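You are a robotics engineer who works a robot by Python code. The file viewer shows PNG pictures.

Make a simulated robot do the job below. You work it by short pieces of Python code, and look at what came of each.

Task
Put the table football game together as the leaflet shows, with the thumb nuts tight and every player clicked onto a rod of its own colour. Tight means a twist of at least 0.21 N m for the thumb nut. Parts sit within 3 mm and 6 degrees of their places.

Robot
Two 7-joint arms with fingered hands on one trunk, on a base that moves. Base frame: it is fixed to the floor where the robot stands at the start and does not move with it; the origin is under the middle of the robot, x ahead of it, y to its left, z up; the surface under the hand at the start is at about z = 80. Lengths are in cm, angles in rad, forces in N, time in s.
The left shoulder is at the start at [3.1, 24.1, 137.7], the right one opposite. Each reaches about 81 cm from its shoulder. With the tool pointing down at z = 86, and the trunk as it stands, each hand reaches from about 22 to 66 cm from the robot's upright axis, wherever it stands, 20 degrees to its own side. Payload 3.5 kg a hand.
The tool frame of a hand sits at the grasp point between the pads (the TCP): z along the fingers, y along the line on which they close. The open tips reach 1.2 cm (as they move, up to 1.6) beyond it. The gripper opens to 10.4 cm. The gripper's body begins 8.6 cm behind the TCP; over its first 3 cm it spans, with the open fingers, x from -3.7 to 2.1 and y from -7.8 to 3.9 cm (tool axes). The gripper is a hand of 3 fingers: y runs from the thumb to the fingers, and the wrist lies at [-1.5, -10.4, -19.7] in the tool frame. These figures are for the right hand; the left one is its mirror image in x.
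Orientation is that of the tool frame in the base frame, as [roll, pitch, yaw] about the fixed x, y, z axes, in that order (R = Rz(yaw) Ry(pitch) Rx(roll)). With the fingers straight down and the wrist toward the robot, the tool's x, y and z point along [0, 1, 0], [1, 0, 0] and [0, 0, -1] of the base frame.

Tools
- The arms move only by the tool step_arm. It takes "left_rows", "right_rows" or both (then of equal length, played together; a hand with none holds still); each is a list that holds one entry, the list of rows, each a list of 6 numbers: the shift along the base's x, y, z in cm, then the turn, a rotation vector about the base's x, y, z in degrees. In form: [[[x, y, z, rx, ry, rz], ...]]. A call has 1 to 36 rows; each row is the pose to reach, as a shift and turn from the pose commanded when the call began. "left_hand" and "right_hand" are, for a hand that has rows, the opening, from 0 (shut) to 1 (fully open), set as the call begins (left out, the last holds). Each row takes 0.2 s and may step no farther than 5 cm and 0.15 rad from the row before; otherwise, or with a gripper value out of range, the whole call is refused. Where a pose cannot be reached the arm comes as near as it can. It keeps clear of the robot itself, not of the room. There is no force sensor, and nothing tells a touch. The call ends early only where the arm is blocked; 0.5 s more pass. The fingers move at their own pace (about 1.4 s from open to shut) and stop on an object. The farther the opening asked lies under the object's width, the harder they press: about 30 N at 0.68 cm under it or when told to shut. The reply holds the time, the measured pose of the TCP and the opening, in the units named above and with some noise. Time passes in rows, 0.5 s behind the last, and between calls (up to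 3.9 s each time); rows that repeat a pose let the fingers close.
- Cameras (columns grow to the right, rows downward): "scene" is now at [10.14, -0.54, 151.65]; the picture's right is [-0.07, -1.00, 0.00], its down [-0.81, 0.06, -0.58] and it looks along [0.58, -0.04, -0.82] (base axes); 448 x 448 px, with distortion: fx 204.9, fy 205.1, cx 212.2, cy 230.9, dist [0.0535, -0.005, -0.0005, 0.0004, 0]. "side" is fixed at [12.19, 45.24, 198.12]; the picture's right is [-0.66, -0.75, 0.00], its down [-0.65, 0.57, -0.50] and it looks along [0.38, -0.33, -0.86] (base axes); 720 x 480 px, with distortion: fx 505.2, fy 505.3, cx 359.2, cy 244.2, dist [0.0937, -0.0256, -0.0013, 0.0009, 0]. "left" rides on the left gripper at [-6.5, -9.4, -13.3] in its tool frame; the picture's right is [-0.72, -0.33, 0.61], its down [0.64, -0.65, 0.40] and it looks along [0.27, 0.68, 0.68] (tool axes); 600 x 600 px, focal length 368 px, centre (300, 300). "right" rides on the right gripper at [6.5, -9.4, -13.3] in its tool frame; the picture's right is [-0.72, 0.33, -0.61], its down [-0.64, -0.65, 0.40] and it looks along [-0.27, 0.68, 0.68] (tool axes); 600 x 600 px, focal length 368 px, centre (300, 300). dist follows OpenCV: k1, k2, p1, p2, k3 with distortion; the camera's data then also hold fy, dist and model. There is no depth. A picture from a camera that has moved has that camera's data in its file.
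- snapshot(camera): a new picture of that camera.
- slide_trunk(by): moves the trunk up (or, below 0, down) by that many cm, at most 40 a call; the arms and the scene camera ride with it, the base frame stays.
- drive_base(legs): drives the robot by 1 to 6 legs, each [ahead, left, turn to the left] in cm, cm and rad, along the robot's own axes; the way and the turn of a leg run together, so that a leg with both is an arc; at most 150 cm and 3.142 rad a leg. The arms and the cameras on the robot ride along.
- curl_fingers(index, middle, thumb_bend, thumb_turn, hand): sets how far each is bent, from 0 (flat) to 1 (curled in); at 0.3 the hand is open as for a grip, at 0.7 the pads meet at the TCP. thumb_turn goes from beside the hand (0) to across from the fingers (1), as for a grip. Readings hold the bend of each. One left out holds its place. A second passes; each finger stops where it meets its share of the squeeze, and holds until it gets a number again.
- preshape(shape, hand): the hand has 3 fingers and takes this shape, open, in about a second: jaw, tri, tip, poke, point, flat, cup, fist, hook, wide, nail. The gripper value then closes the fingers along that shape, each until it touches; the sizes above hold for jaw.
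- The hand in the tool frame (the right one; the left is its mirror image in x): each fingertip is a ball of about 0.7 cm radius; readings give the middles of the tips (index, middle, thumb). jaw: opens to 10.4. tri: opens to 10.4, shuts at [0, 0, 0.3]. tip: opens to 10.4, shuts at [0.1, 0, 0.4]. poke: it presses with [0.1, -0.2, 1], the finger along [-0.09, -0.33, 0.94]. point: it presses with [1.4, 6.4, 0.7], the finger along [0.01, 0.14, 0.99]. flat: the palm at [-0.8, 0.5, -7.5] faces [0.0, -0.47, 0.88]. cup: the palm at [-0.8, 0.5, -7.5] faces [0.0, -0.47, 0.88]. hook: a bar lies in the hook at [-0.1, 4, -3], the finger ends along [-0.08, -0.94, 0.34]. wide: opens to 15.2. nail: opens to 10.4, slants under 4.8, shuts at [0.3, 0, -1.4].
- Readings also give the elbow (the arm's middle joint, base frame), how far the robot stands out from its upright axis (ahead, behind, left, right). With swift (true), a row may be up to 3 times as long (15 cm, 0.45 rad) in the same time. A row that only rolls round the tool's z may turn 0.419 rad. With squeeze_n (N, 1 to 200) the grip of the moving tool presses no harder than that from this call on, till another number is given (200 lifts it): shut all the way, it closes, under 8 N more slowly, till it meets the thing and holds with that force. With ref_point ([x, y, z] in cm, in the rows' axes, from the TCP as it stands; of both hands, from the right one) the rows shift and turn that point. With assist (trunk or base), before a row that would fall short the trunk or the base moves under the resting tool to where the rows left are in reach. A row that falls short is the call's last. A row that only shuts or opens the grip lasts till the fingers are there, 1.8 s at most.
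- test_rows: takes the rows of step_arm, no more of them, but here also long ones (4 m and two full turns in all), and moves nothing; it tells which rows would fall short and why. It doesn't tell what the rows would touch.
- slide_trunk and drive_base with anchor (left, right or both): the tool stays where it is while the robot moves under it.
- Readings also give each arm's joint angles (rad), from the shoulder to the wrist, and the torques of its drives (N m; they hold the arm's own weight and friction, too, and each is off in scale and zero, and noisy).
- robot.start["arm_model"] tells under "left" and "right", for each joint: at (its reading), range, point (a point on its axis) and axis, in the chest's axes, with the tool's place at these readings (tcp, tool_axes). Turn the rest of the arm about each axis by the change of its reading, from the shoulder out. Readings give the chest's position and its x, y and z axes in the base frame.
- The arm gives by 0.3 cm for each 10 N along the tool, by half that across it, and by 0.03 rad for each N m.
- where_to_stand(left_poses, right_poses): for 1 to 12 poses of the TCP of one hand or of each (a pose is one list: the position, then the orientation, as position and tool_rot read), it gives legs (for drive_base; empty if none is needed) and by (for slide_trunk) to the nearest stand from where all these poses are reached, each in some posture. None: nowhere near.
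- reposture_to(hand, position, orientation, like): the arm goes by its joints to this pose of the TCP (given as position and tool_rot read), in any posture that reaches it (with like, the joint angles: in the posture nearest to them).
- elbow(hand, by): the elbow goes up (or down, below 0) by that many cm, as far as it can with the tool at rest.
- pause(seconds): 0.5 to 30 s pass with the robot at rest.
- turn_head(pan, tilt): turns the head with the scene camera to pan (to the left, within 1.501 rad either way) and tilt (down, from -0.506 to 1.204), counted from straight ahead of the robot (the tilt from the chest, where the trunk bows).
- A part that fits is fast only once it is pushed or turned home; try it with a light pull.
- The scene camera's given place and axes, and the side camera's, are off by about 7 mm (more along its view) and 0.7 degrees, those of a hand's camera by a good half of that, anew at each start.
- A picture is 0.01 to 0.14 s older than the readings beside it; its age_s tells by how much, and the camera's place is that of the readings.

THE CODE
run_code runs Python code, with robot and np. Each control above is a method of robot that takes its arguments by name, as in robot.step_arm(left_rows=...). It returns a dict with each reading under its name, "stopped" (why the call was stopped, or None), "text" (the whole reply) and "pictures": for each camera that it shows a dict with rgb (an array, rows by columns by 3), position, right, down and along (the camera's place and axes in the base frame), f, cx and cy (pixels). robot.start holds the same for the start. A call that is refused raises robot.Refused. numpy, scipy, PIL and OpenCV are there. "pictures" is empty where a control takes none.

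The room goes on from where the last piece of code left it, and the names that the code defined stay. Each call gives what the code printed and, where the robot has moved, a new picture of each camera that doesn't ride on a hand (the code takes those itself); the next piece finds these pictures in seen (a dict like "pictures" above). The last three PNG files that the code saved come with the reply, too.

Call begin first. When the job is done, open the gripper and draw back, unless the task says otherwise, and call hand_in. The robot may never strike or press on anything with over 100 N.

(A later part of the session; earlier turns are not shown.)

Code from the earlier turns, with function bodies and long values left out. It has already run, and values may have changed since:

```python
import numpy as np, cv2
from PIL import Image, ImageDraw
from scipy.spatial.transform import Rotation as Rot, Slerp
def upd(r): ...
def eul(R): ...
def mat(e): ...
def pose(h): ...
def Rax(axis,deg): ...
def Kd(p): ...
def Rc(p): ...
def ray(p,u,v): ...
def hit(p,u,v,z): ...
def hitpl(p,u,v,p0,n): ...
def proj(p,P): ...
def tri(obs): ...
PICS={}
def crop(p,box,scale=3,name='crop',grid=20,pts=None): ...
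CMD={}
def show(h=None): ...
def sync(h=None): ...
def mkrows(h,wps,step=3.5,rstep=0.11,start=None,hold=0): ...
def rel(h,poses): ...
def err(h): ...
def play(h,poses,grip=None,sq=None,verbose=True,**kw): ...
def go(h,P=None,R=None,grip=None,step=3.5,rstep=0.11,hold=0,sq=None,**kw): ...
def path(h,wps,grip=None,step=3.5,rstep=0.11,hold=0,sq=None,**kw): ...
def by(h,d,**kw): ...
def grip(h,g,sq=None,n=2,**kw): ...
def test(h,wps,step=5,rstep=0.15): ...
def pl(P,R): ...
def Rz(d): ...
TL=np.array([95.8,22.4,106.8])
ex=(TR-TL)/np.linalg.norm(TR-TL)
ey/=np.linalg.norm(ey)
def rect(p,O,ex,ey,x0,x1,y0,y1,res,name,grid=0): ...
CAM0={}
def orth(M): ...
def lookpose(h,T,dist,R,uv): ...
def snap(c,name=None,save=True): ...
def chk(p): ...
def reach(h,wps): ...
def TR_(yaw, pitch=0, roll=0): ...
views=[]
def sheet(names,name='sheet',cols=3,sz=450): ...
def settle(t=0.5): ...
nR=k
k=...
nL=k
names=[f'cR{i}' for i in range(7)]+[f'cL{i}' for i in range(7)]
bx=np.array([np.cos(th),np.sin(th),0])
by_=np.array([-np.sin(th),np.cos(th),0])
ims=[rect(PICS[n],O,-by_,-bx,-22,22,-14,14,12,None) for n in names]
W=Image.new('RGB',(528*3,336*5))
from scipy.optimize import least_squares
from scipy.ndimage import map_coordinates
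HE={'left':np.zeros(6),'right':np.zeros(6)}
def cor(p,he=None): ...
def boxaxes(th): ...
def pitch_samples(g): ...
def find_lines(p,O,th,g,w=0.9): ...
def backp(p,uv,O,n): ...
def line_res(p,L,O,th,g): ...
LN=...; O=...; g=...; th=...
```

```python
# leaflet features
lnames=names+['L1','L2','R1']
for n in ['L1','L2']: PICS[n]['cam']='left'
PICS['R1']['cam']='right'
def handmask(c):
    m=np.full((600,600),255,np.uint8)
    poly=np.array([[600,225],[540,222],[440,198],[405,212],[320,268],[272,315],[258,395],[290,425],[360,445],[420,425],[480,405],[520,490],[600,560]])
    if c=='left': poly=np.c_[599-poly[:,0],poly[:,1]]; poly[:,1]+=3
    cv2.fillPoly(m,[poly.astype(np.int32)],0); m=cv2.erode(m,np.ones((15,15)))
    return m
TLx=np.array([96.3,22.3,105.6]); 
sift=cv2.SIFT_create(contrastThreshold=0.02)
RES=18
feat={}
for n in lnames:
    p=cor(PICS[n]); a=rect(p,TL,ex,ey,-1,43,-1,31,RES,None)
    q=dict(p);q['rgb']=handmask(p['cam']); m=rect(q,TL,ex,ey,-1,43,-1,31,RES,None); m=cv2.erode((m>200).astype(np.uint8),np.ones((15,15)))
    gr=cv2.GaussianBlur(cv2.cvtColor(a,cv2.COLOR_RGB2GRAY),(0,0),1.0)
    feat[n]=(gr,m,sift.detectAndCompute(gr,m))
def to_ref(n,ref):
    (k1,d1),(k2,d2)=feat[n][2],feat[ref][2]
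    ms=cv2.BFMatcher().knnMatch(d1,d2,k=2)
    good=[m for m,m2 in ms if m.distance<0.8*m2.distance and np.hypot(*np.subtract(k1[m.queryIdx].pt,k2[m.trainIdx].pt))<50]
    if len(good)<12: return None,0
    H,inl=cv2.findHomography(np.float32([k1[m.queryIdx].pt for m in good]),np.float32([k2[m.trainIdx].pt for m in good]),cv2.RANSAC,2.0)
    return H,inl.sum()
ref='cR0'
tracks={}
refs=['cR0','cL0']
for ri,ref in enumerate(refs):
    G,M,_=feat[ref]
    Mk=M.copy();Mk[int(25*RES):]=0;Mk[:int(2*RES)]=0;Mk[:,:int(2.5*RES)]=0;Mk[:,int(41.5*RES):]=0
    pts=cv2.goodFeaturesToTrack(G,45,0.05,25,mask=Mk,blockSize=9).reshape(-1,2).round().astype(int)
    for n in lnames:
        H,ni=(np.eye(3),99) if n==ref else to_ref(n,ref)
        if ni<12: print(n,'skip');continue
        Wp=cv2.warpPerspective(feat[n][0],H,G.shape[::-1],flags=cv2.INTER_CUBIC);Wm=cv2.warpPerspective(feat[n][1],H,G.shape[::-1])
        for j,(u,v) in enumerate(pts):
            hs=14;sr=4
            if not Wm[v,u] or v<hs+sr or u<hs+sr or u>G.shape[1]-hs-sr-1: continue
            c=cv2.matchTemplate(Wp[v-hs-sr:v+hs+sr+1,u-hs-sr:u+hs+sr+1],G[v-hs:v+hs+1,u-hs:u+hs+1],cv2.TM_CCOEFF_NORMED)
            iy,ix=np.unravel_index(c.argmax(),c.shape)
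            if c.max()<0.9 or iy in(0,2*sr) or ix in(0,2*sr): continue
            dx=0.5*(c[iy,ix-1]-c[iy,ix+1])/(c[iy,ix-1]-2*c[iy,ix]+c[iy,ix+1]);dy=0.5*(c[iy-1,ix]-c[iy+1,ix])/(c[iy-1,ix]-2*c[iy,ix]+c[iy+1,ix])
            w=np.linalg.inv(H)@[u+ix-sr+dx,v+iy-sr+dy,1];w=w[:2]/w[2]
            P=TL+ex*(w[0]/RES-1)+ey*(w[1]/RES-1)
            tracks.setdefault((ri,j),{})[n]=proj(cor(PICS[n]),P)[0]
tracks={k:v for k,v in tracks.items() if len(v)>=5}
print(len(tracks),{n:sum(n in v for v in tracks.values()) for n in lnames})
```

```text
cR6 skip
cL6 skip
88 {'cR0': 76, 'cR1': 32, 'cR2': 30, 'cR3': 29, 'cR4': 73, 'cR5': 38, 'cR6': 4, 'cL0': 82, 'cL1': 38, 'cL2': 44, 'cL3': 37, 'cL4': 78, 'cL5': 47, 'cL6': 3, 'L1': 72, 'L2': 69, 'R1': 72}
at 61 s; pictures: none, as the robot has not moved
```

```python
keys=list(tracks); X0=np.array([tri([(cor(PICS[n]),*uv) for n,uv in tracks[k].items()])[0] for k in keys])
OB={n:(np.array([i for i,k in enumerate(keys) if n in tracks[k]]),np.array([tracks[k][n] for k in keys if n in tracks[k]])) for n in lnames}
def pj(p,P):
    Q=(P-p['position'])@Rc(p).T; return np.c_[p['f']*Q[:,0]/Q[:,2]+p['cx'],p['f']*Q[:,1]/Q[:,2]+p['cy']]
def frompose(p,P,R):
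    t,C=CAM0[p['cam']]; q=dict(p); q.pop('raw',None); q['position']=P+R@t; q['right'],q['down'],q['along']=C@R.T; return q
def src(n,mode):
    p=PICS[n];h=p['cam']
    if mode=='cam' or n in('L1','L2','R1'): return p
    if mode=='rd': return frompose(p,np.array(p['state'][h+'_position']),mat(p['state'][h+'_tool_rot']))
def adj(p,d):
    q=dict(p);q['position']=p['position']+d[3:];q['right'],q['down'],q['along']=Rc(p)@Rot.from_rotvec(d[:3]).as_matrix().T;return q
def BA(mode,sp,sr):
    base={n:src(n,mode) for n in lnames}; N=len(lnames)
    def cams(x):
        out={}
        for i,n in enumerate(lnames):
            q=adj(cor(base[n],x[0:6] if base[n]['cam']=='right' else x[6:12]),x[23+6*i:29+6*i]); q['cx']=300+x[21];q['cy']=300+x[21];q['f']=368.2+x[22]; out[n]=q
        return out
    def f(x,parts=False):
        cs=cams(x);X=x[23+6*N:].reshape(-1,3)
        a=np.concatenate([line_res(cs[n],LN[n],x[12:15],x[15],x[16:21]) for n in names])
        b=np.concatenate([(pj(cs[n],X[OB[n][0]])-OB[n][1]).ravel() for n in lnames if len(OB[n][0])])
        if parts: return a,b
        d=x[23:23+6*N].reshape(-1,6)
        return np.concatenate([a/0.4,b/0.25,x[0:3]/0.01,x[3:6]/0.5,x[6:9]/0.01,x[9:12]/0.5,(d[:,:3]/sr).ravel(),(d[:,3:]/sp).ravel(),[(x[21]+0.5)/0.01,x[22]/0.1]])
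    s=least_squares(f,np.r_[HE['right'],HE['left'],O,th,g,-0.5,0,np.zeros(6*N),X0.ravel()],loss='soft_l1',f_scale=2.5,x_scale='jac',max_nfev=12)
    x=s.x;a,b=f(x,True)
    print(mode,'R',x[:6],'L',x[6:12],'O',x[12:15],np.degrees(x[15]),x[16:23],'rms',a.std(),b.std())
    d=x[23:23+6*N].reshape(-1,6);print('dev',d[:14].std(0).round(4));
    return x,d,cams(x)
xa,da,ca=BA('cam',0.08,0.002)
xb,db,cb=BA('rd',0.08,0.002)
print(np.c_[da[:,:3]*1000,da[:,3:],db[:,:3]*1000,db[:,3:]].round(2))
```

```text
cam R [-0.005  0.005 -0.012 -0.424  0.1    0.106] L [-0.005 -0.003  0.005  0.083 -0.203 -0.468] O [66.447 -2.457 81.815] 8.186777828482807 [10.774 19.716  3.543 14.229  5.563 -0.501  0.013] rms 0.16305424762331133 0.05469550897550505
dev [0.001 0.001 0.002 0.088 0.069 0.081]
rd R [-0.004  0.005 -0.015 -0.446  0.052  0.116] L [-0.005 -0.002  0.006  0.149 -0.128 -0.348] O [66.44  -2.423 81.827] 8.243818448677189 [10.75  19.676  3.535 14.2    5.55  -0.502  0.018] rms 0.16305134458173956 0.05783800010858665
dev [0.001 0.001 0.002 0.06  0.066 0.061]
[[-0.09 -0.48  0.7   0.08 -0.01 -0.02 -0.63  0.95 -0.09  0.07  0.05 -0.07]
 [-0.09  0.72  1.72 -0.14  0.06  0.03 -1.42 -0.27  1.13 -0.04  0.05 -0.02]
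 [-1.17  0.84  2.1   0.03  0.08  0.   -0.24  0.84  2.95 -0.02 -0.06  0.1 ]
 [ 0.41 -0.56 -0.83  0.04 -0.09  0.08 -1.02  0.24 -0.28  0.   -0.08  0.02]
 [-0.59  2.05 -1.01  0.05 -0.1   0.06  0.62  1.91 -0.65  0.05 -0.11  0.04]
 [ 2.36 -0.73 -2.22 -0.14 -0.07 -0.12  2.69 -3.28 -3.08 -0.02  0.08 -0.02]
 [ 0.14 -1.31 -0.37  0.03  0.07 -0.06 -0.32 -0.5   1.37  0.   -0.05  0.07]
 [ 0.86 -1.62  0.44 -0.01 -0.11  0.03  2.45 -0.74 -0.68 -0.    0.04 -0.06]
 [ 0.42  1.2  -6.46 -0.17  0.03  0.05 -0.19 -0.39 -5.35 -0.05 -0.01  0.04]
 [-0.02 -1.73  4.28  0.    0.12 -0.17 -1.16 -2.79  3.19  0.03  0.03 -0.13]
 [ 0.1   0.29  1.35 -0.12  0.01  0.11  0.75 -0.59 -1.29 -0.14  0.01 -0.  ]
 [-0.41 -2.02 -0.11  0.04  0.03  0.02  0.34  0.65 -0.8  -0.01  0.13 -0.04]
 [ 0.34 -0.53 -0.26  0.11 -0.05  0.08 -0.18  0.69 -0.16  0.12 -0.07 -0.05]
 [ 0.41  0.7   2.57  0.03  0.02 -0.09  1.27 -0.4   2.01 -0.03 -0.01  0.06]
 [-0.86  1.66 -0.72  0.11 -0.09  0.01 -1.68  0.8   1.    0.09 -0.11  0.09]
 [ 1.11  0.51 -1.8  -0.07 -0.02 -0.01  0.27 -0.08 -0.01 -0.1  -0.03  0.08]
 [ 1.34  1.49  0.81  0.04  0.15 -0.04  2.41  2.23 -0.27  0.04  0.15 -0.09]]
at 61 s; pictures: none, as the robot has not moved
```

```python
def toolpose(q,he):
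    """tool pose from a true camera pose q"""
    t,C=CAM0[q['cam']]
    Cn=Rot.from_rotvec(he[:3]).as_matrix()@Rc(q); pos=q['position']-Cn.T@he[3:6]
    R=Cn.T@C
    return pos-R@t,R
def dpose(A,B): return np.r_[A[0]-B[0],Rot.from_matrix(A[1]@B[1].T).as_rotvec()]
def srcs(p):
    h=p['cam']; r=p.get('raw',p)
    return toolpose(r,np.zeros(6)),(np.array(p['state'][h+'_position']),mat(p['state'][h+'_tool_rot'])),p['cmd'][h]
def f(x,parts=False):
    out=[];D=[]
    Rw=Rot.from_rotvec(x[24:27]).as_matrix()
    for n in names:
        q=dict(ca[n]);q['position']=O+Rw@(q['position']-O)*(1+x[30])+x[27:30];q['right'],q['down'],q['along']=Rc(q)@Rw.T
        i=0 if n[1]=='R' else 6
        T=toolpose(q,x[i:i+6]);a,b,c=srcs(PICS[n])
        d=[dpose(a,T),dpose(b,T),dpose(c,T)-x[12+i:18+i]];D.append(d)
        out+=[d[0]/np.r_[[.09]*3,[.002]*3],d[1]/np.r_[[.08]*3,[.002]*3],d[2]/np.r_[[.05]*3,[.0015]*3]]
    if parts: return np.array(D)
    return np.concatenate(out+[x[0:3]/0.01,x[3:6]/0.4,x[6:9]/0.01,x[9:12]/0.4,x[24:26]/0.0003])
s=least_squares(f,np.r_[xa[:12],np.zeros(19)],x_scale='jac');x=s.x
sd=np.sqrt(np.diag(np.linalg.inv(s.jac.T@s.jac)))
print(x[:12],'\n',sd[:12],'\n',x[12:24],'\n',x[24:],sd[24:])
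D=f(x,True);print(D.std(0).round(4)); print((D[:,2]*[1,1,1,1000,1000,1000]).round(2))
xf=x
```

```text
[-0.004  0.006 -0.014 -0.472  0.132 -0.009 -0.004 -0.003  0.006  0.19  -0.097 -0.496] 
 [0.001 0.001 0.001 0.036 0.032 0.056 0.001 0.001 0.001 0.036 0.031 0.057] 
 [ 0.146  0.258 -0.116 -0.    -0.001 -0.003  0.217  0.074 -0.101 -0.002  0.001  0.004] 
 [-0.    -0.     0.001 -0.084 -0.004  0.041 -0.001] [0.    0.    0.001 0.025 0.024 0.044 0.002]
[[0.083 0.082 0.108 0.001 0.001 0.003]
 [0.061 0.075 0.071 0.002 0.001 0.002]
 [0.061 0.052 0.076 0.003 0.003 0.002]]
[[-0.   -0.09 -0.02  3.82  1.6   0.59]
 [ 0.02 -0.03  0.14 -0.78  3.99 -2.27]
 [ 0.01 -0.04  0.03  0.13 -4.12 -3.8 ]
 [ 0.12  0.01 -0.06 -3.74 -2.66  2.14]
 [-0.01  0.07  0.05  1.29  0.09  3.25]
 [-0.14  0.02 -0.01  2.44  4.11 -1.42]
 [ 0.    0.05 -0.12 -3.16 -3.    1.51]
 [-0.09  0.06 -0.04 -4.18  3.62 -1.88]
 [ 0.01  0.07 -0.03 -0.5  -1.43  2.18]
 [ 0.03  0.03  0.02  1.81 -3.36 -1.15]
 [ 0.09 -0.04 -0.15  2.51  2.68 -2.88]
 [ 0.02 -0.04  0.03 -1.68  1.05 -0.66]
 [-0.02 -0.09  0.08 -3.05  2.33  2.13]
 [-0.04  0.01  0.08  5.09 -4.9   2.26]]
at 61 s; pictures: none, as the robot has not moved
```

```python
HE['right']=xf[:6].copy();HE['left']=xf[6:12].copy()
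Rw=Rot.from_rotvec(xf[24:27]).as_matrix()
def wcor(P): return O+(np.array(P)-O)@Rw.T*(1+xf[30])+xf[27:30]
CA={}
for n in lnames:
    q=dict(ca[n]);q['position']=wcor(q['position']);q['right'],q['down'],q['along']=Rc(q)@Rw.T;CA[n]=q
XL=wcor(xa[23+6*len(lnames):].reshape(-1,3))
BO=wcor(xa[12:15]); BTH=xa[15]+xf[26]; G=xa[16:21]*(1+xf[30]); print(BO,np.degrees(BTH),G)
BX,BY=boxaxes(BTH); BZ=np.array([0,0,1.]); RB=np.array([BX,BY,BZ]).T
def W(b): return BO+np.array(b,float)@RB.T
def B(w): return (np.array(w,float)-BO)@RB
for h,i in (('right',12),('left',18)):
    P,R=CMD[h]; CMD[h]=(P-xf[i:i+3],Rot.from_rotvec(-xf[i+3:i+6]).as_matrix()@R)
# leaflet plane
c=XL.mean(0);u,s_,v=np.linalg.svd(XL-c);ln=v[2];print('leaflet',B(c),ln@RB,s_)
LPL=(c,ln)
def top(q,z,x0,x1,y0,y1,res,name=None,grid=0):
    """view from above in the box frame: picture right = -Y, up = +X; labels are -Y and -X"""
    return rect(q,W([0,0,z]),-BY,-BX,-y1,-y0,-x1,-x0,res,name,grid)
# find wall top height by photo consistency
for z in np.arange(6.6,8.6,0.2):
    a=[cv2.cvtColor(top(CA[n],z,-13,-10.5,-22,-2,15),cv2.COLOR_RGB2GRAY).astype(float) for n in ['cR0','cR1','cR3']]
    m=(a[0]>0)&(a[1]>0)&(a[2]>0); print(round(z,1),np.corrcoef([x[m] for x in a])[[0,0,1],[1,2,2]])
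crop(PICS['cR1'],(0,380,330,600),4,'a');crop(PICS['cL1'],(280,400,600,600),4,'b')
```

```text
[66.363 -2.461 81.856] 8.231660069317522 [10.764 19.697  3.539 14.215  5.557]
leaflet [26.553 -0.411 16.07 ] [ 0.866 -0.023 -0.5  ] [81.509 70.523  0.08 ]
6.6 [0.79  0.521 0.492]
6.8 [0.796 0.529 0.481]
7.0 [0.794 0.527 0.467]
7.2 [0.785 0.52  0.454]
7.4 [0.772 0.51  0.441]
7.6 [0.756 0.498 0.428]
7.8 [0.734 0.482 0.412]
8.0 [0.707 0.463 0.397]
8.2 [0.677 0.44  0.379]
8.4 [0.639 0.407 0.359]
at 61 s; pictures: a.png, b.png
```

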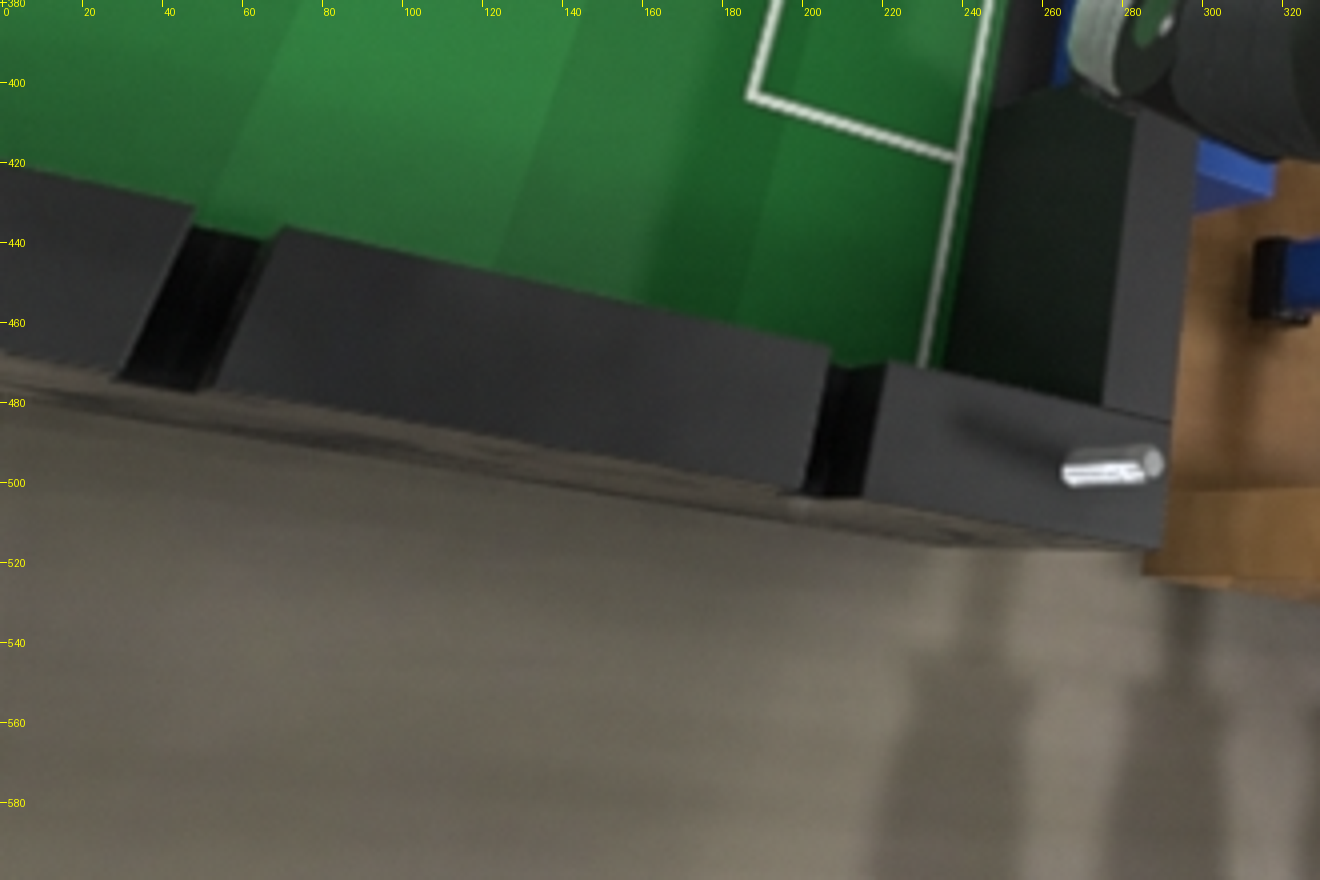

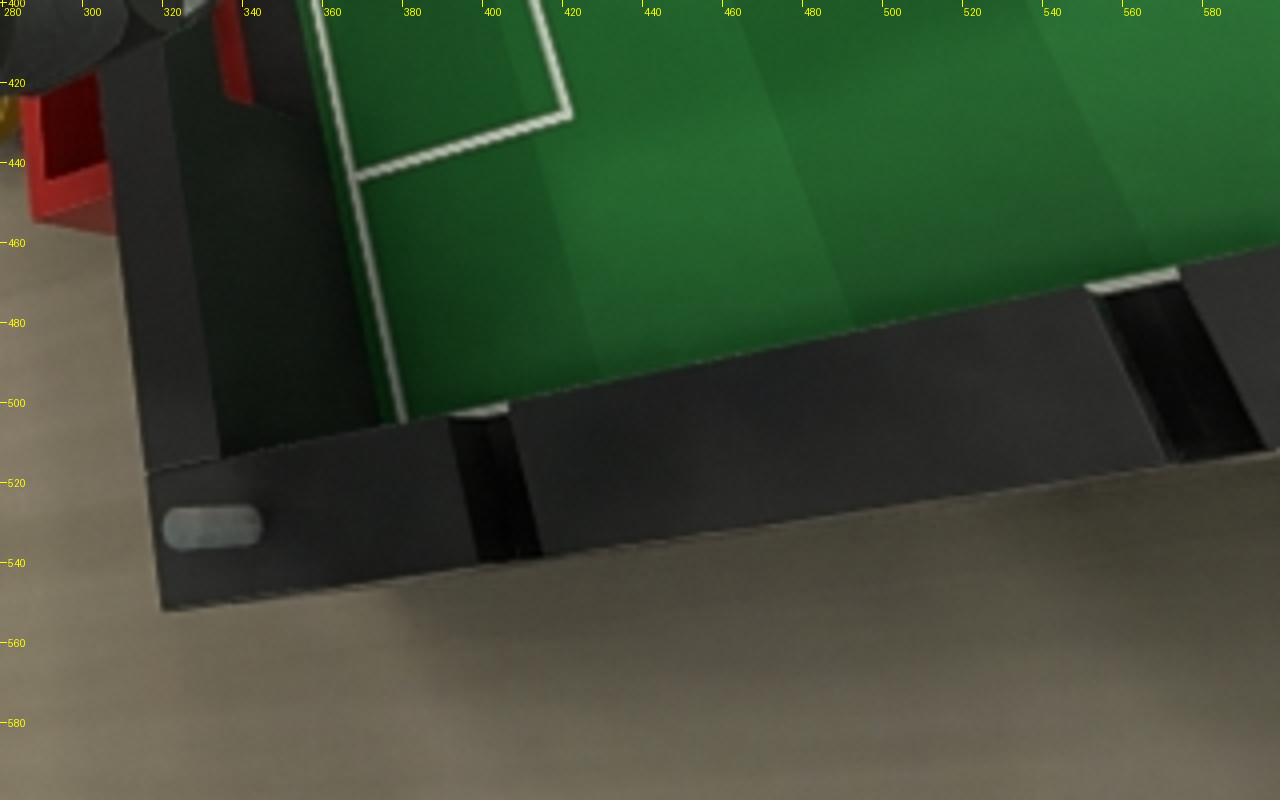

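```python
def multi(cams,P,half=24,sc=6,name='m',cols=5,marks=None,lines=None):
    """crops around the projection of P in several views; ticks give pixel numbers"""
    tiles=[]
    for n,q in cams:
        if (np.array(P)-q['position'])@q['along']<3: continue
        u,v=proj(q,P)[0]; H_,W_=q['rgb'].shape[:2]
        if not(0<u<W_ and 0<v<H_): continue
        x0,y0=int(round(u))-half,int(round(v))-half
        im=Image.fromarray(q['rgb']).crop((x0,y0,x0+2*half,y0+2*half)).resize((2*half*sc,2*half*sc),Image.BICUBIC)
        d=ImageDraw.Draw(im,'RGBA'); tk=10 if half<=40 else 20
        for x in range(-(-x0//tk)*tk,x0+2*half,tk):
            X=(x-x0+.5)*sc;d.line([(X,0),(X,6)],fill=(255,255,0));d.text((X+2,5),str(x),fill=(255,255,0))
        for y in range(-(-y0//tk)*tk,y0+2*half,tk):
            Y=(y-y0+.5)*sc;d.line([(0,Y),(6,Y)],fill=(255,255,0));d.text((7,Y-5),str(y),fill=(255,255,0))
        for M in ([P] if marks is None else marks):
            a,b=(proj(q,M)[0]-[x0,y0]+.5)*sc
            d.line([(a-3,b),(a+3,b)],fill=(255,0,255));d.line([(a,b-3),(a,b+3)],fill=(255,0,255))
        for L in (lines or []):
            pts=(proj(q,L)-[x0,y0]+.5)*sc; d.line([tuple(t) for t in pts],fill=(0,255,255,150))
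        d.text((4,2*half*sc-12),f'{n} x0={x0} y0={y0}',fill=(0,255,255)); tiles.append(im)
    if not tiles: print('no view');return
    s=2*half*sc;cols=min(cols,len(tiles));rows=-(-len(tiles)//cols)
    I=Image.new('RGB',(cols*s,rows*s))
    for i,t in enumerate(tiles): I.paste(t,((i%cols)*s,(i//cols)*s))
    if name: I.save(name+'.png')
    return I
def circ(c,r,n=24,a=(1,0,0),b=(0,1,0)):
    t=np.linspace(0,2*np.pi,n+1); return np.array(c)+r*(np.outer(np.cos(t),a)+np.outer(np.sin(t),b))
for z in (7,7.5,8,8.5):
    print(z,[B(hit(CA['cR1'],u,v,BO[2]+z)).round(2) for u,v in [(47.9,430.3),(70.5,435.7),(206.7,465.7),(221,469.2),(290.3,516)]])
    print(z,[B(hit(CA['cL1'],u,v,BO[2]+z)).round(2) for u,v in [(551,470.5),(574,465.5),(391,503),(406.5,499.5),(319.8,551.7)]])
print(B(hit(CA['cR1'],246,407,BO[2])),B(hit(CA['cL1'],374.5,505,BO[2])))
multi(list(CA.items()),W([-12.1,-20,9.5]),name='a');multi(list(CA.items()),W([12.1,20,9.5]),name='b');
```

```text
7 [array([-11.37,  -4.37,   7.  ]), array([-11.38,  -5.54,   7.  ]), array([-11.35, -14.16,   7.  ]), array([-11.36, -15.27,   7.  ]), array([-13.42, -21.63,   7.  ])]
7 [array([-11.35,   5.44,   7.  ]), array([-11.34,   4.3 ,   7.  ]), array([-11.37,  15.32,   7.  ]), array([-11.35,  14.17,   7.  ]), array([-13.47,  21.65,   7.  ])]
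7.5 [array([-11.45,  -4.33,   7.5 ]), array([-11.47,  -5.48,   7.5 ]), array([-11.43, -13.93,   7.5 ]), array([-11.45, -15.02,   7.5 ]), array([-13.46, -21.25,   7.5 ])]
7.5 [array([-11.4 ,   5.39,   7.5 ]), array([-11.39,   4.28,   7.5 ]), array([-11.42,  15.08,   7.5 ]), array([-11.4 ,  13.95,   7.5 ]), array([-13.47,  21.29,   7.5 ])]
8 [array([-11.54,  -4.3 ,   8.  ]), array([-11.56,  -5.43,   8.  ]), array([-11.52, -13.7 ,   8.  ]), array([-11.53, -14.76,   8.  ]), array([-13.51, -20.87,   8.  ])]
8 [array([-11.45,   5.34,   8.  ]), array([-11.43,   4.25,   8.  ]), array([-11.47,  14.84,   8.  ]), array([-11.45,  13.73,   8.  ]), array([-13.48,  20.93,   8.  ])]
8.5 [array([-11.63,  -4.26,   8.5 ]), array([-11.64,  -5.37,   8.5 ]), array([-11.6 , -13.47,   8.5 ]), array([-11.62, -14.51,   8.5 ]), array([-13.55, -20.5 ,   8.5 ])]
8.5 [array([-11.5,   5.3,   8.5]), array([-11.48,   4.22,   8.5 ]), array([-11.52,  14.6 ,   8.5 ]), array([-11.5 ,  13.52,   8.5 ]), array([-13.49,  20.57,   8.5 ])]
[ -4.183 -20.158   0.   ] [-10.598  20.256   0.   ]
at 61 s; pictures: a.png, b.png
```

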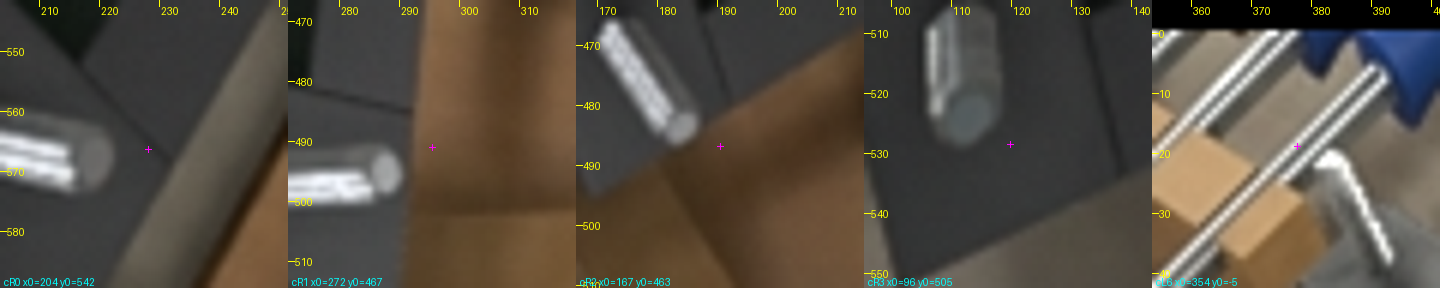

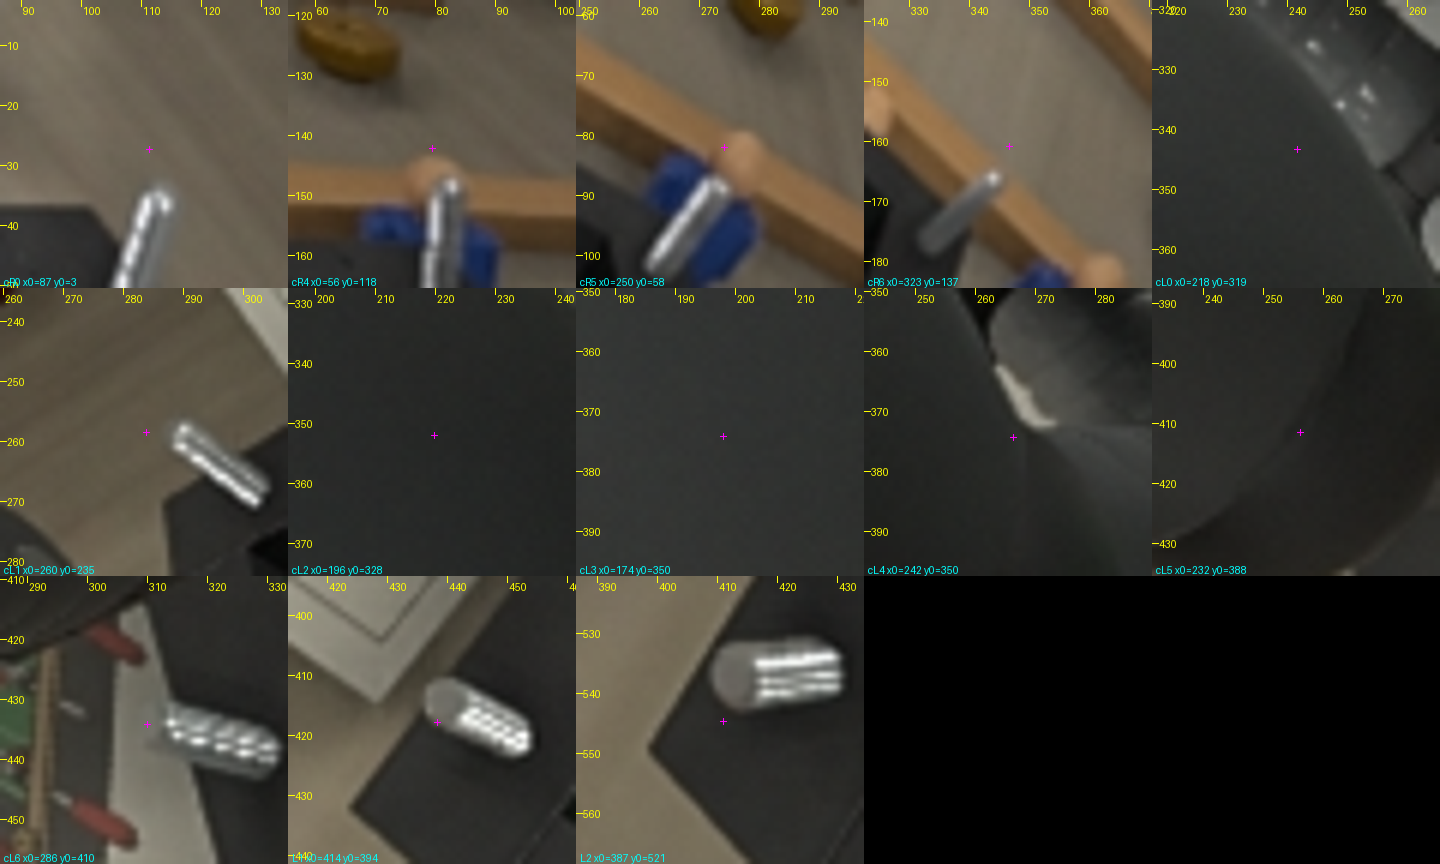

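```python
def T3(d,cams=None):
    cams=cams or CA
    X,e=tri([(cams[n],*uv) for n,uv in d.items()]); print('B',B(X).round(2),'W',X.round(2),'res',np.abs(e).max(1)); return X
T3({'cR0':(218.8,567.5),'cR1':(287.8,495),'cR2':(184,483.6),'cR3':(112.3,523.8),'cL6':(383,20.5)})
T3({'cR0':(113,35.3),'cR4':(82.5,148),'cR5':(273,88),'cR6':(344,166),'cL1':(289.5,259),'L1':(439.3,413.5),'L2':(412.5,537.3),'cL6':(312.5,433)})
T3({'cL1':(293+0,270.3),'L1':(423.5,432),'L2':(398.5,549.2)}) 
T3({'cR1':(290.3,516),'cR3':(101.3,551)})
```

```text
B [-12.41 -19.71   9.06] W [ 56.9  -23.74  90.91] res [0.1 0.6 0.2 0.5 0.4]
B [12.34 19.77  8.9 ] W [75.74 18.87 90.75] res [0.4 0.4 0.4 0.5 0.4 1.3 1.4 0.8]
B [13.88 22.07  5.53] W [76.94 21.37 87.39] res [1.8 0.2 4. ]
B [-13.41 -21.72   6.88] W [ 56.2  -25.88  88.73] res [0.1 0.1]
at 61 s; pictures: none, as the robot has not moved
```

```python
ZT=6.9; STUD={'FL':(-12.38,19.73),'FR':(-12.38,-19.73),'BL':(12.38,19.73),'BR':(12.38,-19.73)}; SLOT=[14.78,4.93,-4.93,-14.78]
def boxlines():
    L=[]
    for x,y in STUD.values():
        L+=[W(circ([x,y,9.0],0.3)),W(circ([x,y,ZT],0.3))]
    for s in (1,-1):
        L.append(W([[s*11.33,21.7,ZT],[s*13.43,21.7,ZT],[s*13.43,-21.7,ZT],[s*11.33,-21.7,ZT],[s*11.33,21.7,ZT]]))
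        for y in SLOT:
            for d in (-.56,.56): L.append(W([[s*11.33,y+d,ZT],[s*13.43,y+d,ZT]]))
    return L
BLN=boxlines()
def vis(cams,P):
    out=[]
    for n,q in cams:
        u,v=proj(q,P)[0]
        if 0<u<600 and 0<v<600 and (np.array(P)-q['position'])@q['along']>0 and handmask(q['cam'])[int(v),int(u)]: out.append((n,q))
    return out
I=[multi(vis(CA.items(),W([x,y,8]))[-5:],W([x,y,8]),name=None,lines=BLN,marks=[]) for x,y in STUD.values()]
def vstack(I,name):
    J=Image.new('RGB',(max(i.size[0] for i in I),sum(i.size[1] for i in I)));y=0
    for i in I: J.paste(i,(0,y));y+=i.size[1]
    J.save(name+'.png')
vstack(I,'a')
I=[multi(vis(CA.items(),W([x,y,ZT]))[-5:],W([x,y,ZT]),name=None,lines=BLN,marks=[],half=36,sc=4) for x,y in [(12.4,14.78),(12.4,4.93),(12.4,-4.93),(12.4,-14.78)]]
vstack(I,'b')
```

```text
at 61 s; pictures: a.png, b.png
```

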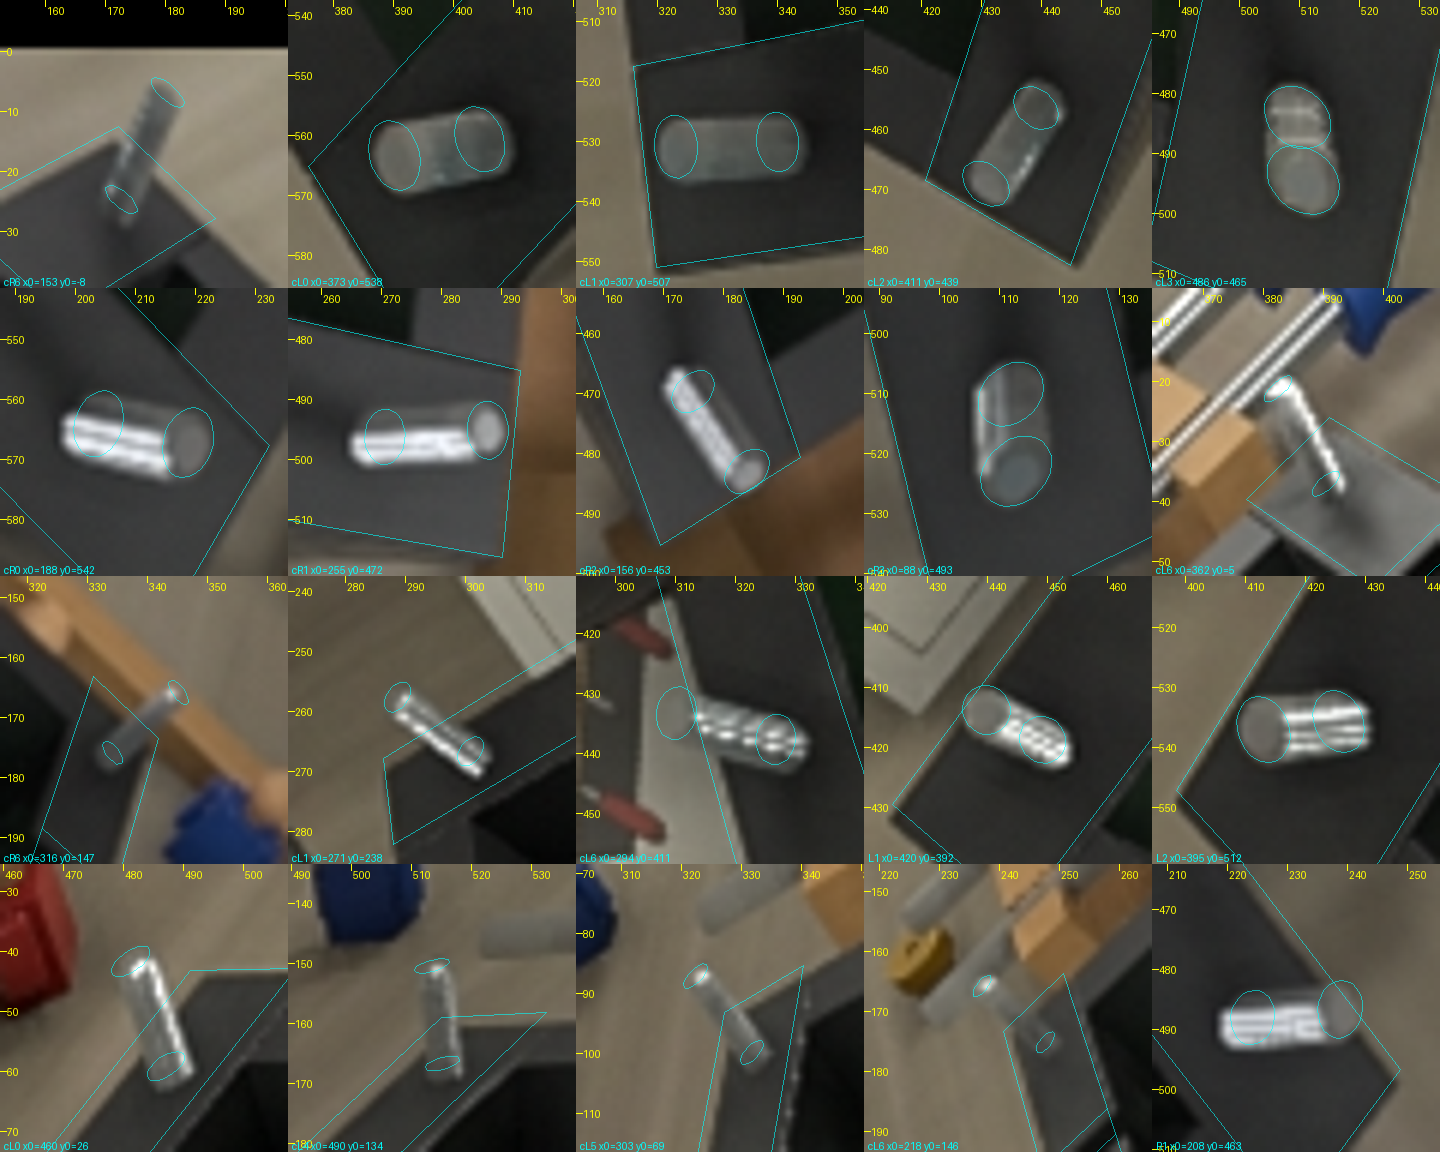

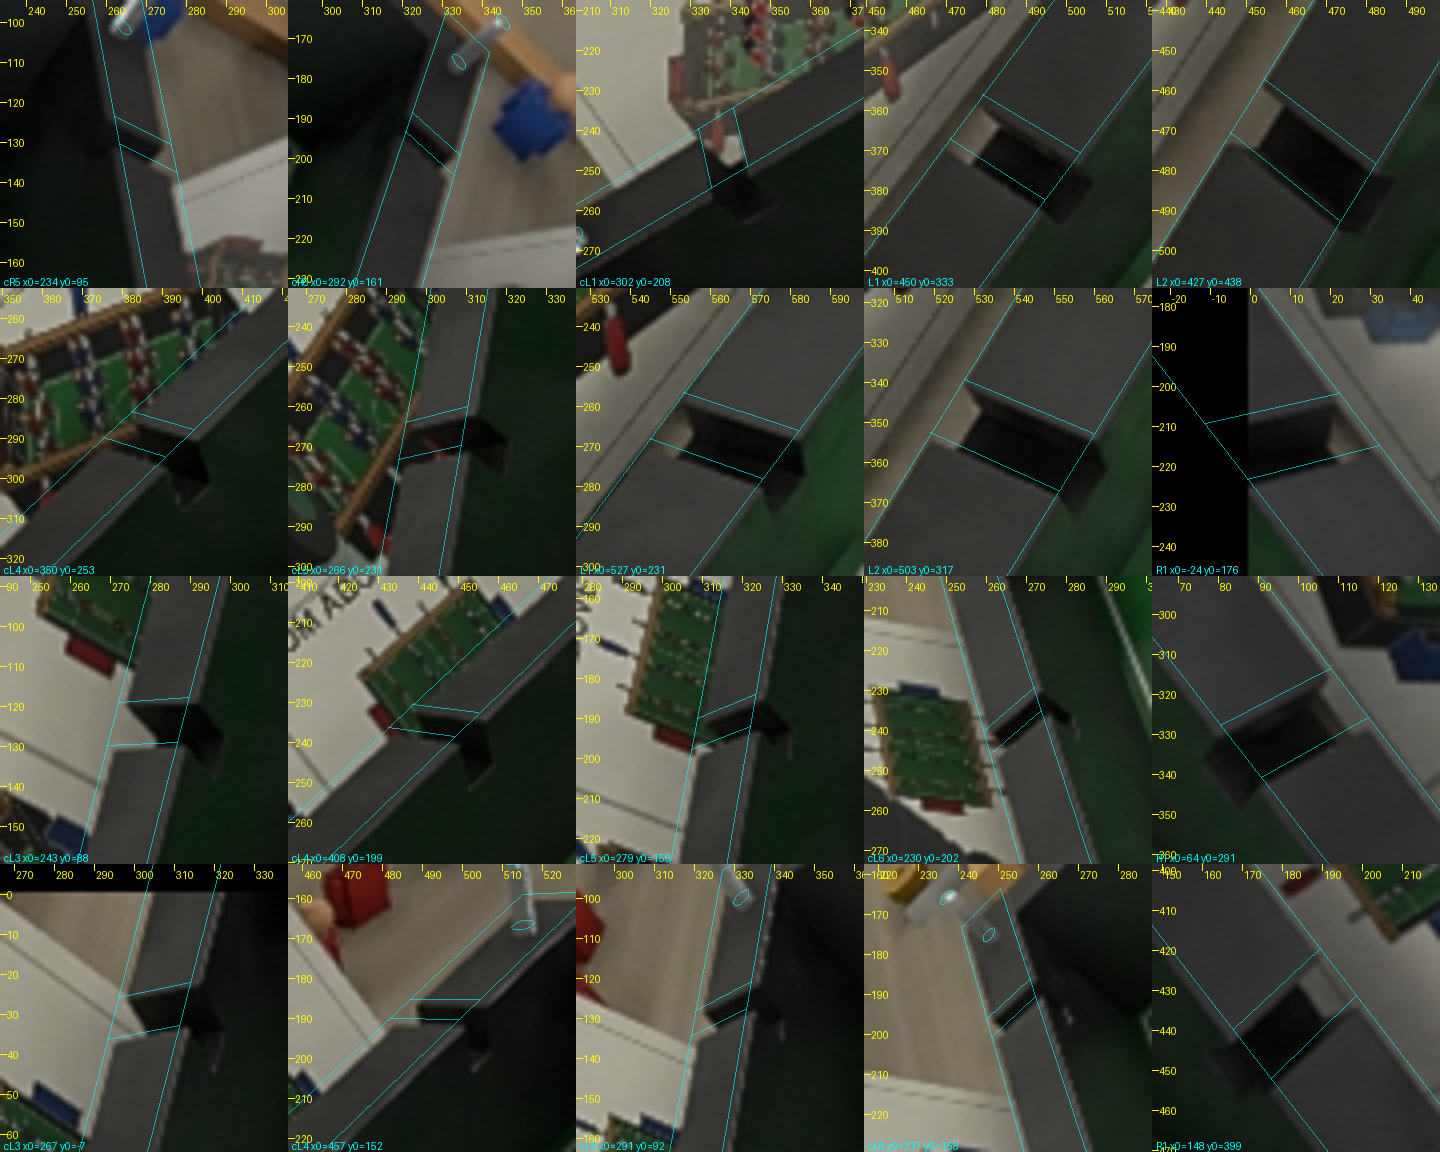

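```python
def f(x):
    z,Xi,Xo,Ye,s1,s2,w=x
    obs=[('cR1',(47.9,430.3),(-Xi,-s2+w/2)),('cR1',(70.5,435.7),(-Xi,-s2-w/2)),('cR1',(206.7,465.7),(-Xi,-s1+w/2)),('cR1',(221,469.2),(-Xi,-s1-w/2)),('cR1',(290.3,516),(-Xo,-Ye)),
    ('cL1',(551,470.5),(-Xi,s2+w/2)),('cL1',(574,465.5),(-Xi,s2-w/2)),('cL1',(391,503),(-Xi,s1+w/2)),('cL1',(406.5,499.5),(-Xi,s1-w/2)),('cL1',(319.8,551.7),(-Xo,Ye)),('cL1',(286.3,270.3),(Xo,Ye)),
    ('L1',(423.5,432),(Xo,Ye)),('L2',(398.5,549.2),(Xo,Ye)),('cR3',(101.3,551),(-Xo,-Ye)),('cL0',(458+0,0),None),('R1',(248,499),(Xo,-Ye)),('cL0',(491,43.5),(Xo,-Ye))]
    return np.concatenate([proj(CA[n],W([*b,z]))[0]-uv for n,uv,b in obs if b])
s=least_squares(f,[6.8,11.3,13.4,21.7,14.8,4.9,1.1],loss='soft_l1',f_scale=0.5);print(s.x,s.fun.round(1))
h3=r'''
OFFV={'left':0.03**2,'right':0.03**2}
SIG=np.r_[[.09]*3,[.002]*3]
def fusedtool(p,free=True):
    a,b,c=srcs(p)
    wa,wb=1/.09**2,1/.07**2
    wc=1/(.06**2+OFFV[p['cam']]) if free else 0
    d=(dpose(a,b)*np.r_[[wa]*3,[1]*3]+dpose(c,b)*np.r_[[wc]*3,[0.5*free]*3])/np.r_[[wa+wb+wc]*3,[2+0.5*free]*3]
    return b[0]+d[:3],Rot.from_rotvec(d[3:]).as_matrix()@b[1]
def fused(p,free=True):
    p=p.get('raw',p)
    q=cor(frompose(p,*fusedtool(p,free))); q['cx']=q['cy']=299.5; q['raw']=p; return q
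def loc(p,free=True,verbose=True,sp=0.06):
    """camera pose refined against the pitch lines"""
    q0=fused(p,free); q=q0
    for it in range(2):
        L=find_lines(q,BO,BTH,G,0.6)
        if len(L)<12:
            if verbose: print('loc: no lines')
            return q0
        def f(d): return np.r_[line_res(adj(q0,d),L,BO,BTH,G)/0.3,d[:3]/0.0015,d[3:]/sp]
        s=least_squares(f,np.zeros(6),loss='cauchy',f_scale=2.0,x_scale='jac'); q=adj(q0,s.x)
    if verbose: print('loc: n',len(L),'med',np.median(abs(line_res(q,L,BO,BTH,G))).round(2),'shift',s.x[3:].round(2),(s.x[:3]*1000).round(1))
    return q
def sync(h=None):
    for hh in ([h] if h else ['left','right']):
        CMD[hh]=pose(hh); OFFV[hh]=0.08**2
def learn(h,p=None):
    """in free air: pull the tracked command toward what is measured"""
    e=dpose(pose(h),CMD[h]); v=0.07**2+0.06**2
    if p is not None:
        e=0.6*e+0.4*dpose(toolpose(p.get('raw',p),np.zeros(6)),CMD[h]); v=0.055**2+0.06**2
    if np.abs(e[:3]).max()>0.5 or np.abs(e[3:]).max()>0.02: return
    k=OFFV[h]/(OFFV[h]+v); OFFV[h]=OFFV[h]*(1-k)+0.006**2
    CMD[h]=(CMD[h][0]+k*e[:3],Rot.from_rotvec(0.5*k*e[3:]).as_matrix()@CMD[h][1])
Q={}
def shot(h,name,free=True,save=False,lines=True,verbose=True):
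    p=snap(h,name,save); Q[name]=loc(p,free,verbose) if lines else fused(p,free)
    if free: learn(h,p)
    return Q[name]
def TB(yaw,pitch=0,roll=0): return TR_(yaw+np.degrees(BTH),pitch,roll)
'''
exec(h3)
for n in names[:4]:
    PICS[n]['cmd']={h:(c[0]-xf[i:i+3],c[1]) for (h,c),i in zip(sorted(PICS[n]['cmd'].items()),(18,12))}
    q=loc(PICS[n]); print(q['position']-CA[n]['position'])
```

```text
[ 6.675 11.315 13.425 21.874 14.881  4.939  1.154] [-0.6 -0.1 -1.1 -0.5 -0.1  0.4  0.3  0.2 -0.   0.6 -0.8  0.1 -0.7  0.4  0.1 -0.4  0.1 -0.   0.1 -0.6  0.2 -0.8  0.6 -0.3  0.2 -0.   0.3  1.1  0.7 -0.3  2.
  0.2]
loc: n 143 med 0.09 shift [ 0.04  0.02 -0.05] [ 0.  -0.   0.9]
[-0.023 -0.042 -0.028]
loc: n 102 med 0.08 shift [-0.01  0.02 -0.05] [-0.1  0.8  0.4]
[0.045 0.031 0.01 ]
loc: n 141 med 0.12 shift [-0.01 -0.03  0.01] [0.1 1.9 2.5]
[-0.018 -0.021 -0.003]
loc: n 188 med 0.08 shift [-0.03 -0.06  0.02] [ 0.7  1.2 -0.9]
[ 0.002 -0.022 -0.015]
at 61 s; pictures: none, as the robot has not moved
```

```python
ZT=6.68; SLOT=[14.87,4.95,-4.95,-14.87]
def boxlines():
    L=[]
    for x,y in STUD.values():
        L+=[W(circ([x,y,9.0],0.3)),W(circ([x,y,ZT],0.3))]
    for s in (1,-1):
        L.append(W([[s*11.31,21.87,ZT],[s*13.43,21.87,ZT],[s*13.43,-21.87,ZT],[s*11.31,-21.87,ZT],[s*11.31,21.87,ZT]]))
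        for y in SLOT:
            for d in (-.575,.575): L.append(W([[s*11.31,y+d,ZT],[s*13.43,y+d,ZT]]))
    return L
BLN=boxlines()
k=0
for yaw,pit,rol,T,d,uv in [(20,-25,0,[66,-38,88],36,(170,330)),(-25,-25,0,[66,-38,88],36,(190,250)),(65,-20,0,[66,-38,88],34,(170,300))]:
    R=TR_(yaw,pit,rol);P=lookpose('right',T,d,R,uv);P[2]=max(P[2],99.5)
    ok=reach('right',[(P,R)]);print(P,ok)
    if ok:
        go('right',P,R,hold=1); shot('right',f's{k}',save=True);k+=1
```

```text
[ 67.795 -41.863 107.813] True
right at [ 67.8  -41.9  107.83] err [ 0.   -0.04  0.02] [ 0.2 -0.  -0. ] w 0.41 q [ 1.17  1.19 -0.8   1.35  1.36 -1.64 -0.14] t 62.3
loc: n 42 med 0.05 shift [-0.04  0.07  0.01] [ 1.4  1.7 -1. ]
[ 57.006 -42.225 106.743] True
right at [ 56.85 -42.18 106.57] err [-0.16  0.05 -0.17] [ 0.2 -0.3  0. ] w 0.41 q [ 1.    1.69 -0.94  1.91  1.48 -1.39  0.84] t 64.6
loc: no lines
[ 70.186 -43.297 105.487] True
right at [ 70.07 -43.37 105.35] err [-0.12 -0.07 -0.14] [ 0.  -0.3 -0.1] w 0.41 q [ 1.22  1.09 -0.84  1.08  1.49 -1.64 -1.08] t 68.2
loc: n 106 med 0.16 shift [0.01 0.18 0.01] [-3.2 -0.9 -1.3]
at 68 s; pictures: scene, side, s0.png, s1.png, s2.png
```

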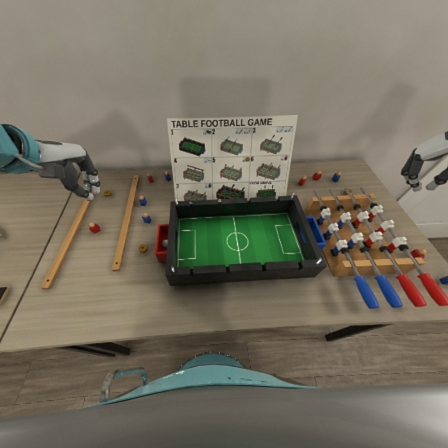

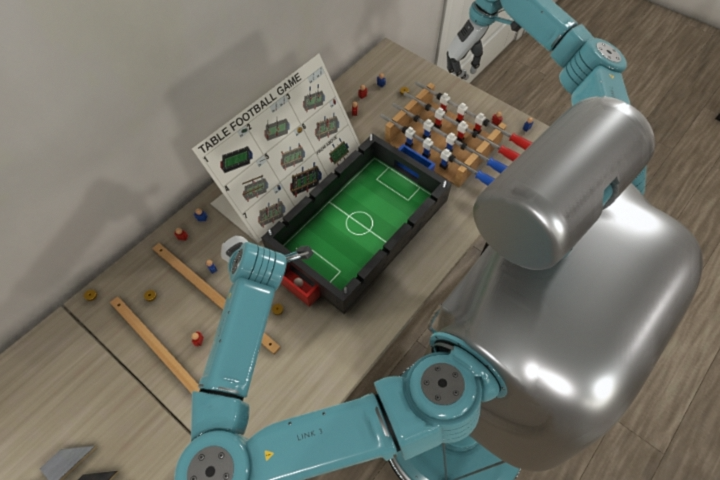

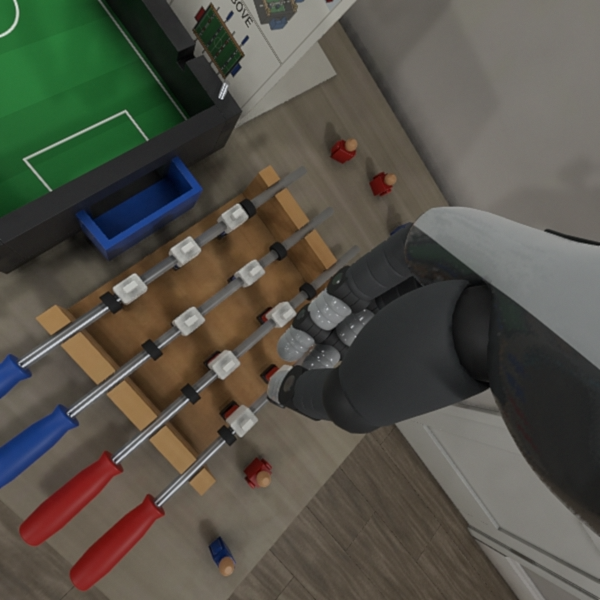

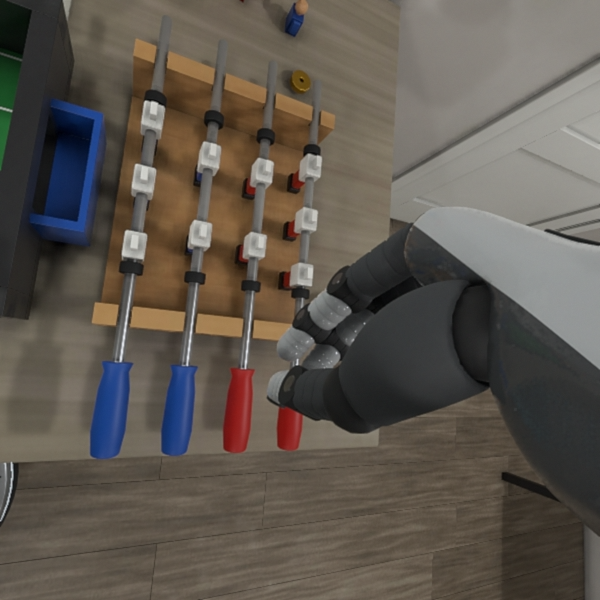

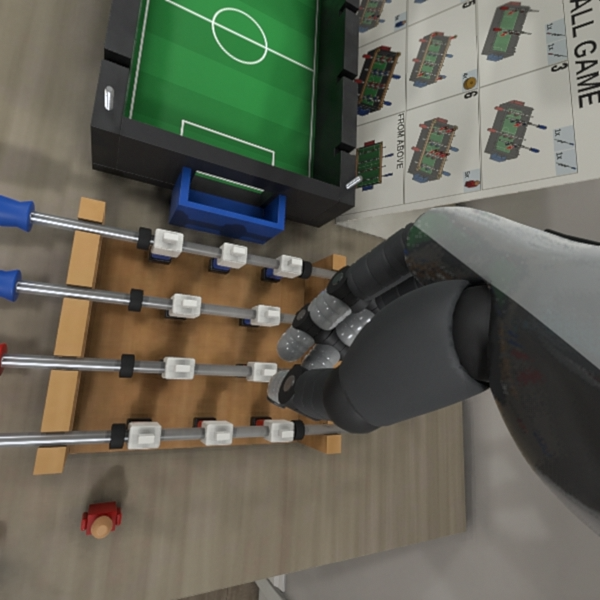

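```python
Q['R3']=fused(PICS['R3'],False)
bn={'b3':({'s0':(112,301),'s1':(131,267),'s2':(144,238),'R3':(66,323)},{'s0':(247,207),'s1':(155,97),'s2':(306,269)}),
'b2':({'s0':(151,349),'s1':(195,277),'s2':(135,299),'R3':(130,368)},{'s0':(278,251),'s1':(214,117),'R3':(227,249)}),
'r2':({'s0':(190,393),'s1':(251,286),'s2':(127,365),'R3':(188,409)},{'s0':(307,290),'s1':(266,135),'R3':(266,283)}),
'r3':({'s0':(227,435),'s1':(299,293),'s2':(118,436),'R3':(240,446)},{'s1':(312,150),'s2':(299,430)})}
RODP={k:(T3(a,Q),T3(b,Q)) for k,(a,b) in bn.items()}
zr=np.mean([B(p)[2] for v in RODP.values() for p in v]);print(zr)
a=[top(Q[n],zr,-32,18,-52,-24,24,None,2) for n in ('s0','s1')]
Image.fromarray(np.hstack(a)).save('a.png')
```

```text
B [ -8.1  -30.07   4.39] W [ 62.65 -33.39  86.25] res [0.7 0.8 1.1 1.4]
B [  8.22 -30.08   5.09] W [ 78.8  -31.06  86.95] res [1.1 0.9 0.6]
B [ -8.22 -35.69   4.73] W [ 63.34 -38.96  86.58] res [0.7 1.  0.6 1.2]
B [  8.41 -35.72   4.49] W [ 79.8  -36.6   86.35] res [0.9 2.  0.9]
B [ -8.19 -41.31   4.65] W [ 64.17 -44.52  86.51] res [1.  1.  0.8 1.2]
B [  8.35 -41.3    4.62] W [ 80.54 -42.14  86.47] res [1.2 1.2 0.7]
B [ -8.13 -47.01   4.39] W [ 65.05 -50.15  86.24] res [0.1 0.2 0.7 1.1]
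B [  8.35 -46.89   4.96] W [ 81.34 -47.67  86.81] res [0.1 0.1]
4.665396683401466
at 68 s; pictures: a.png
```

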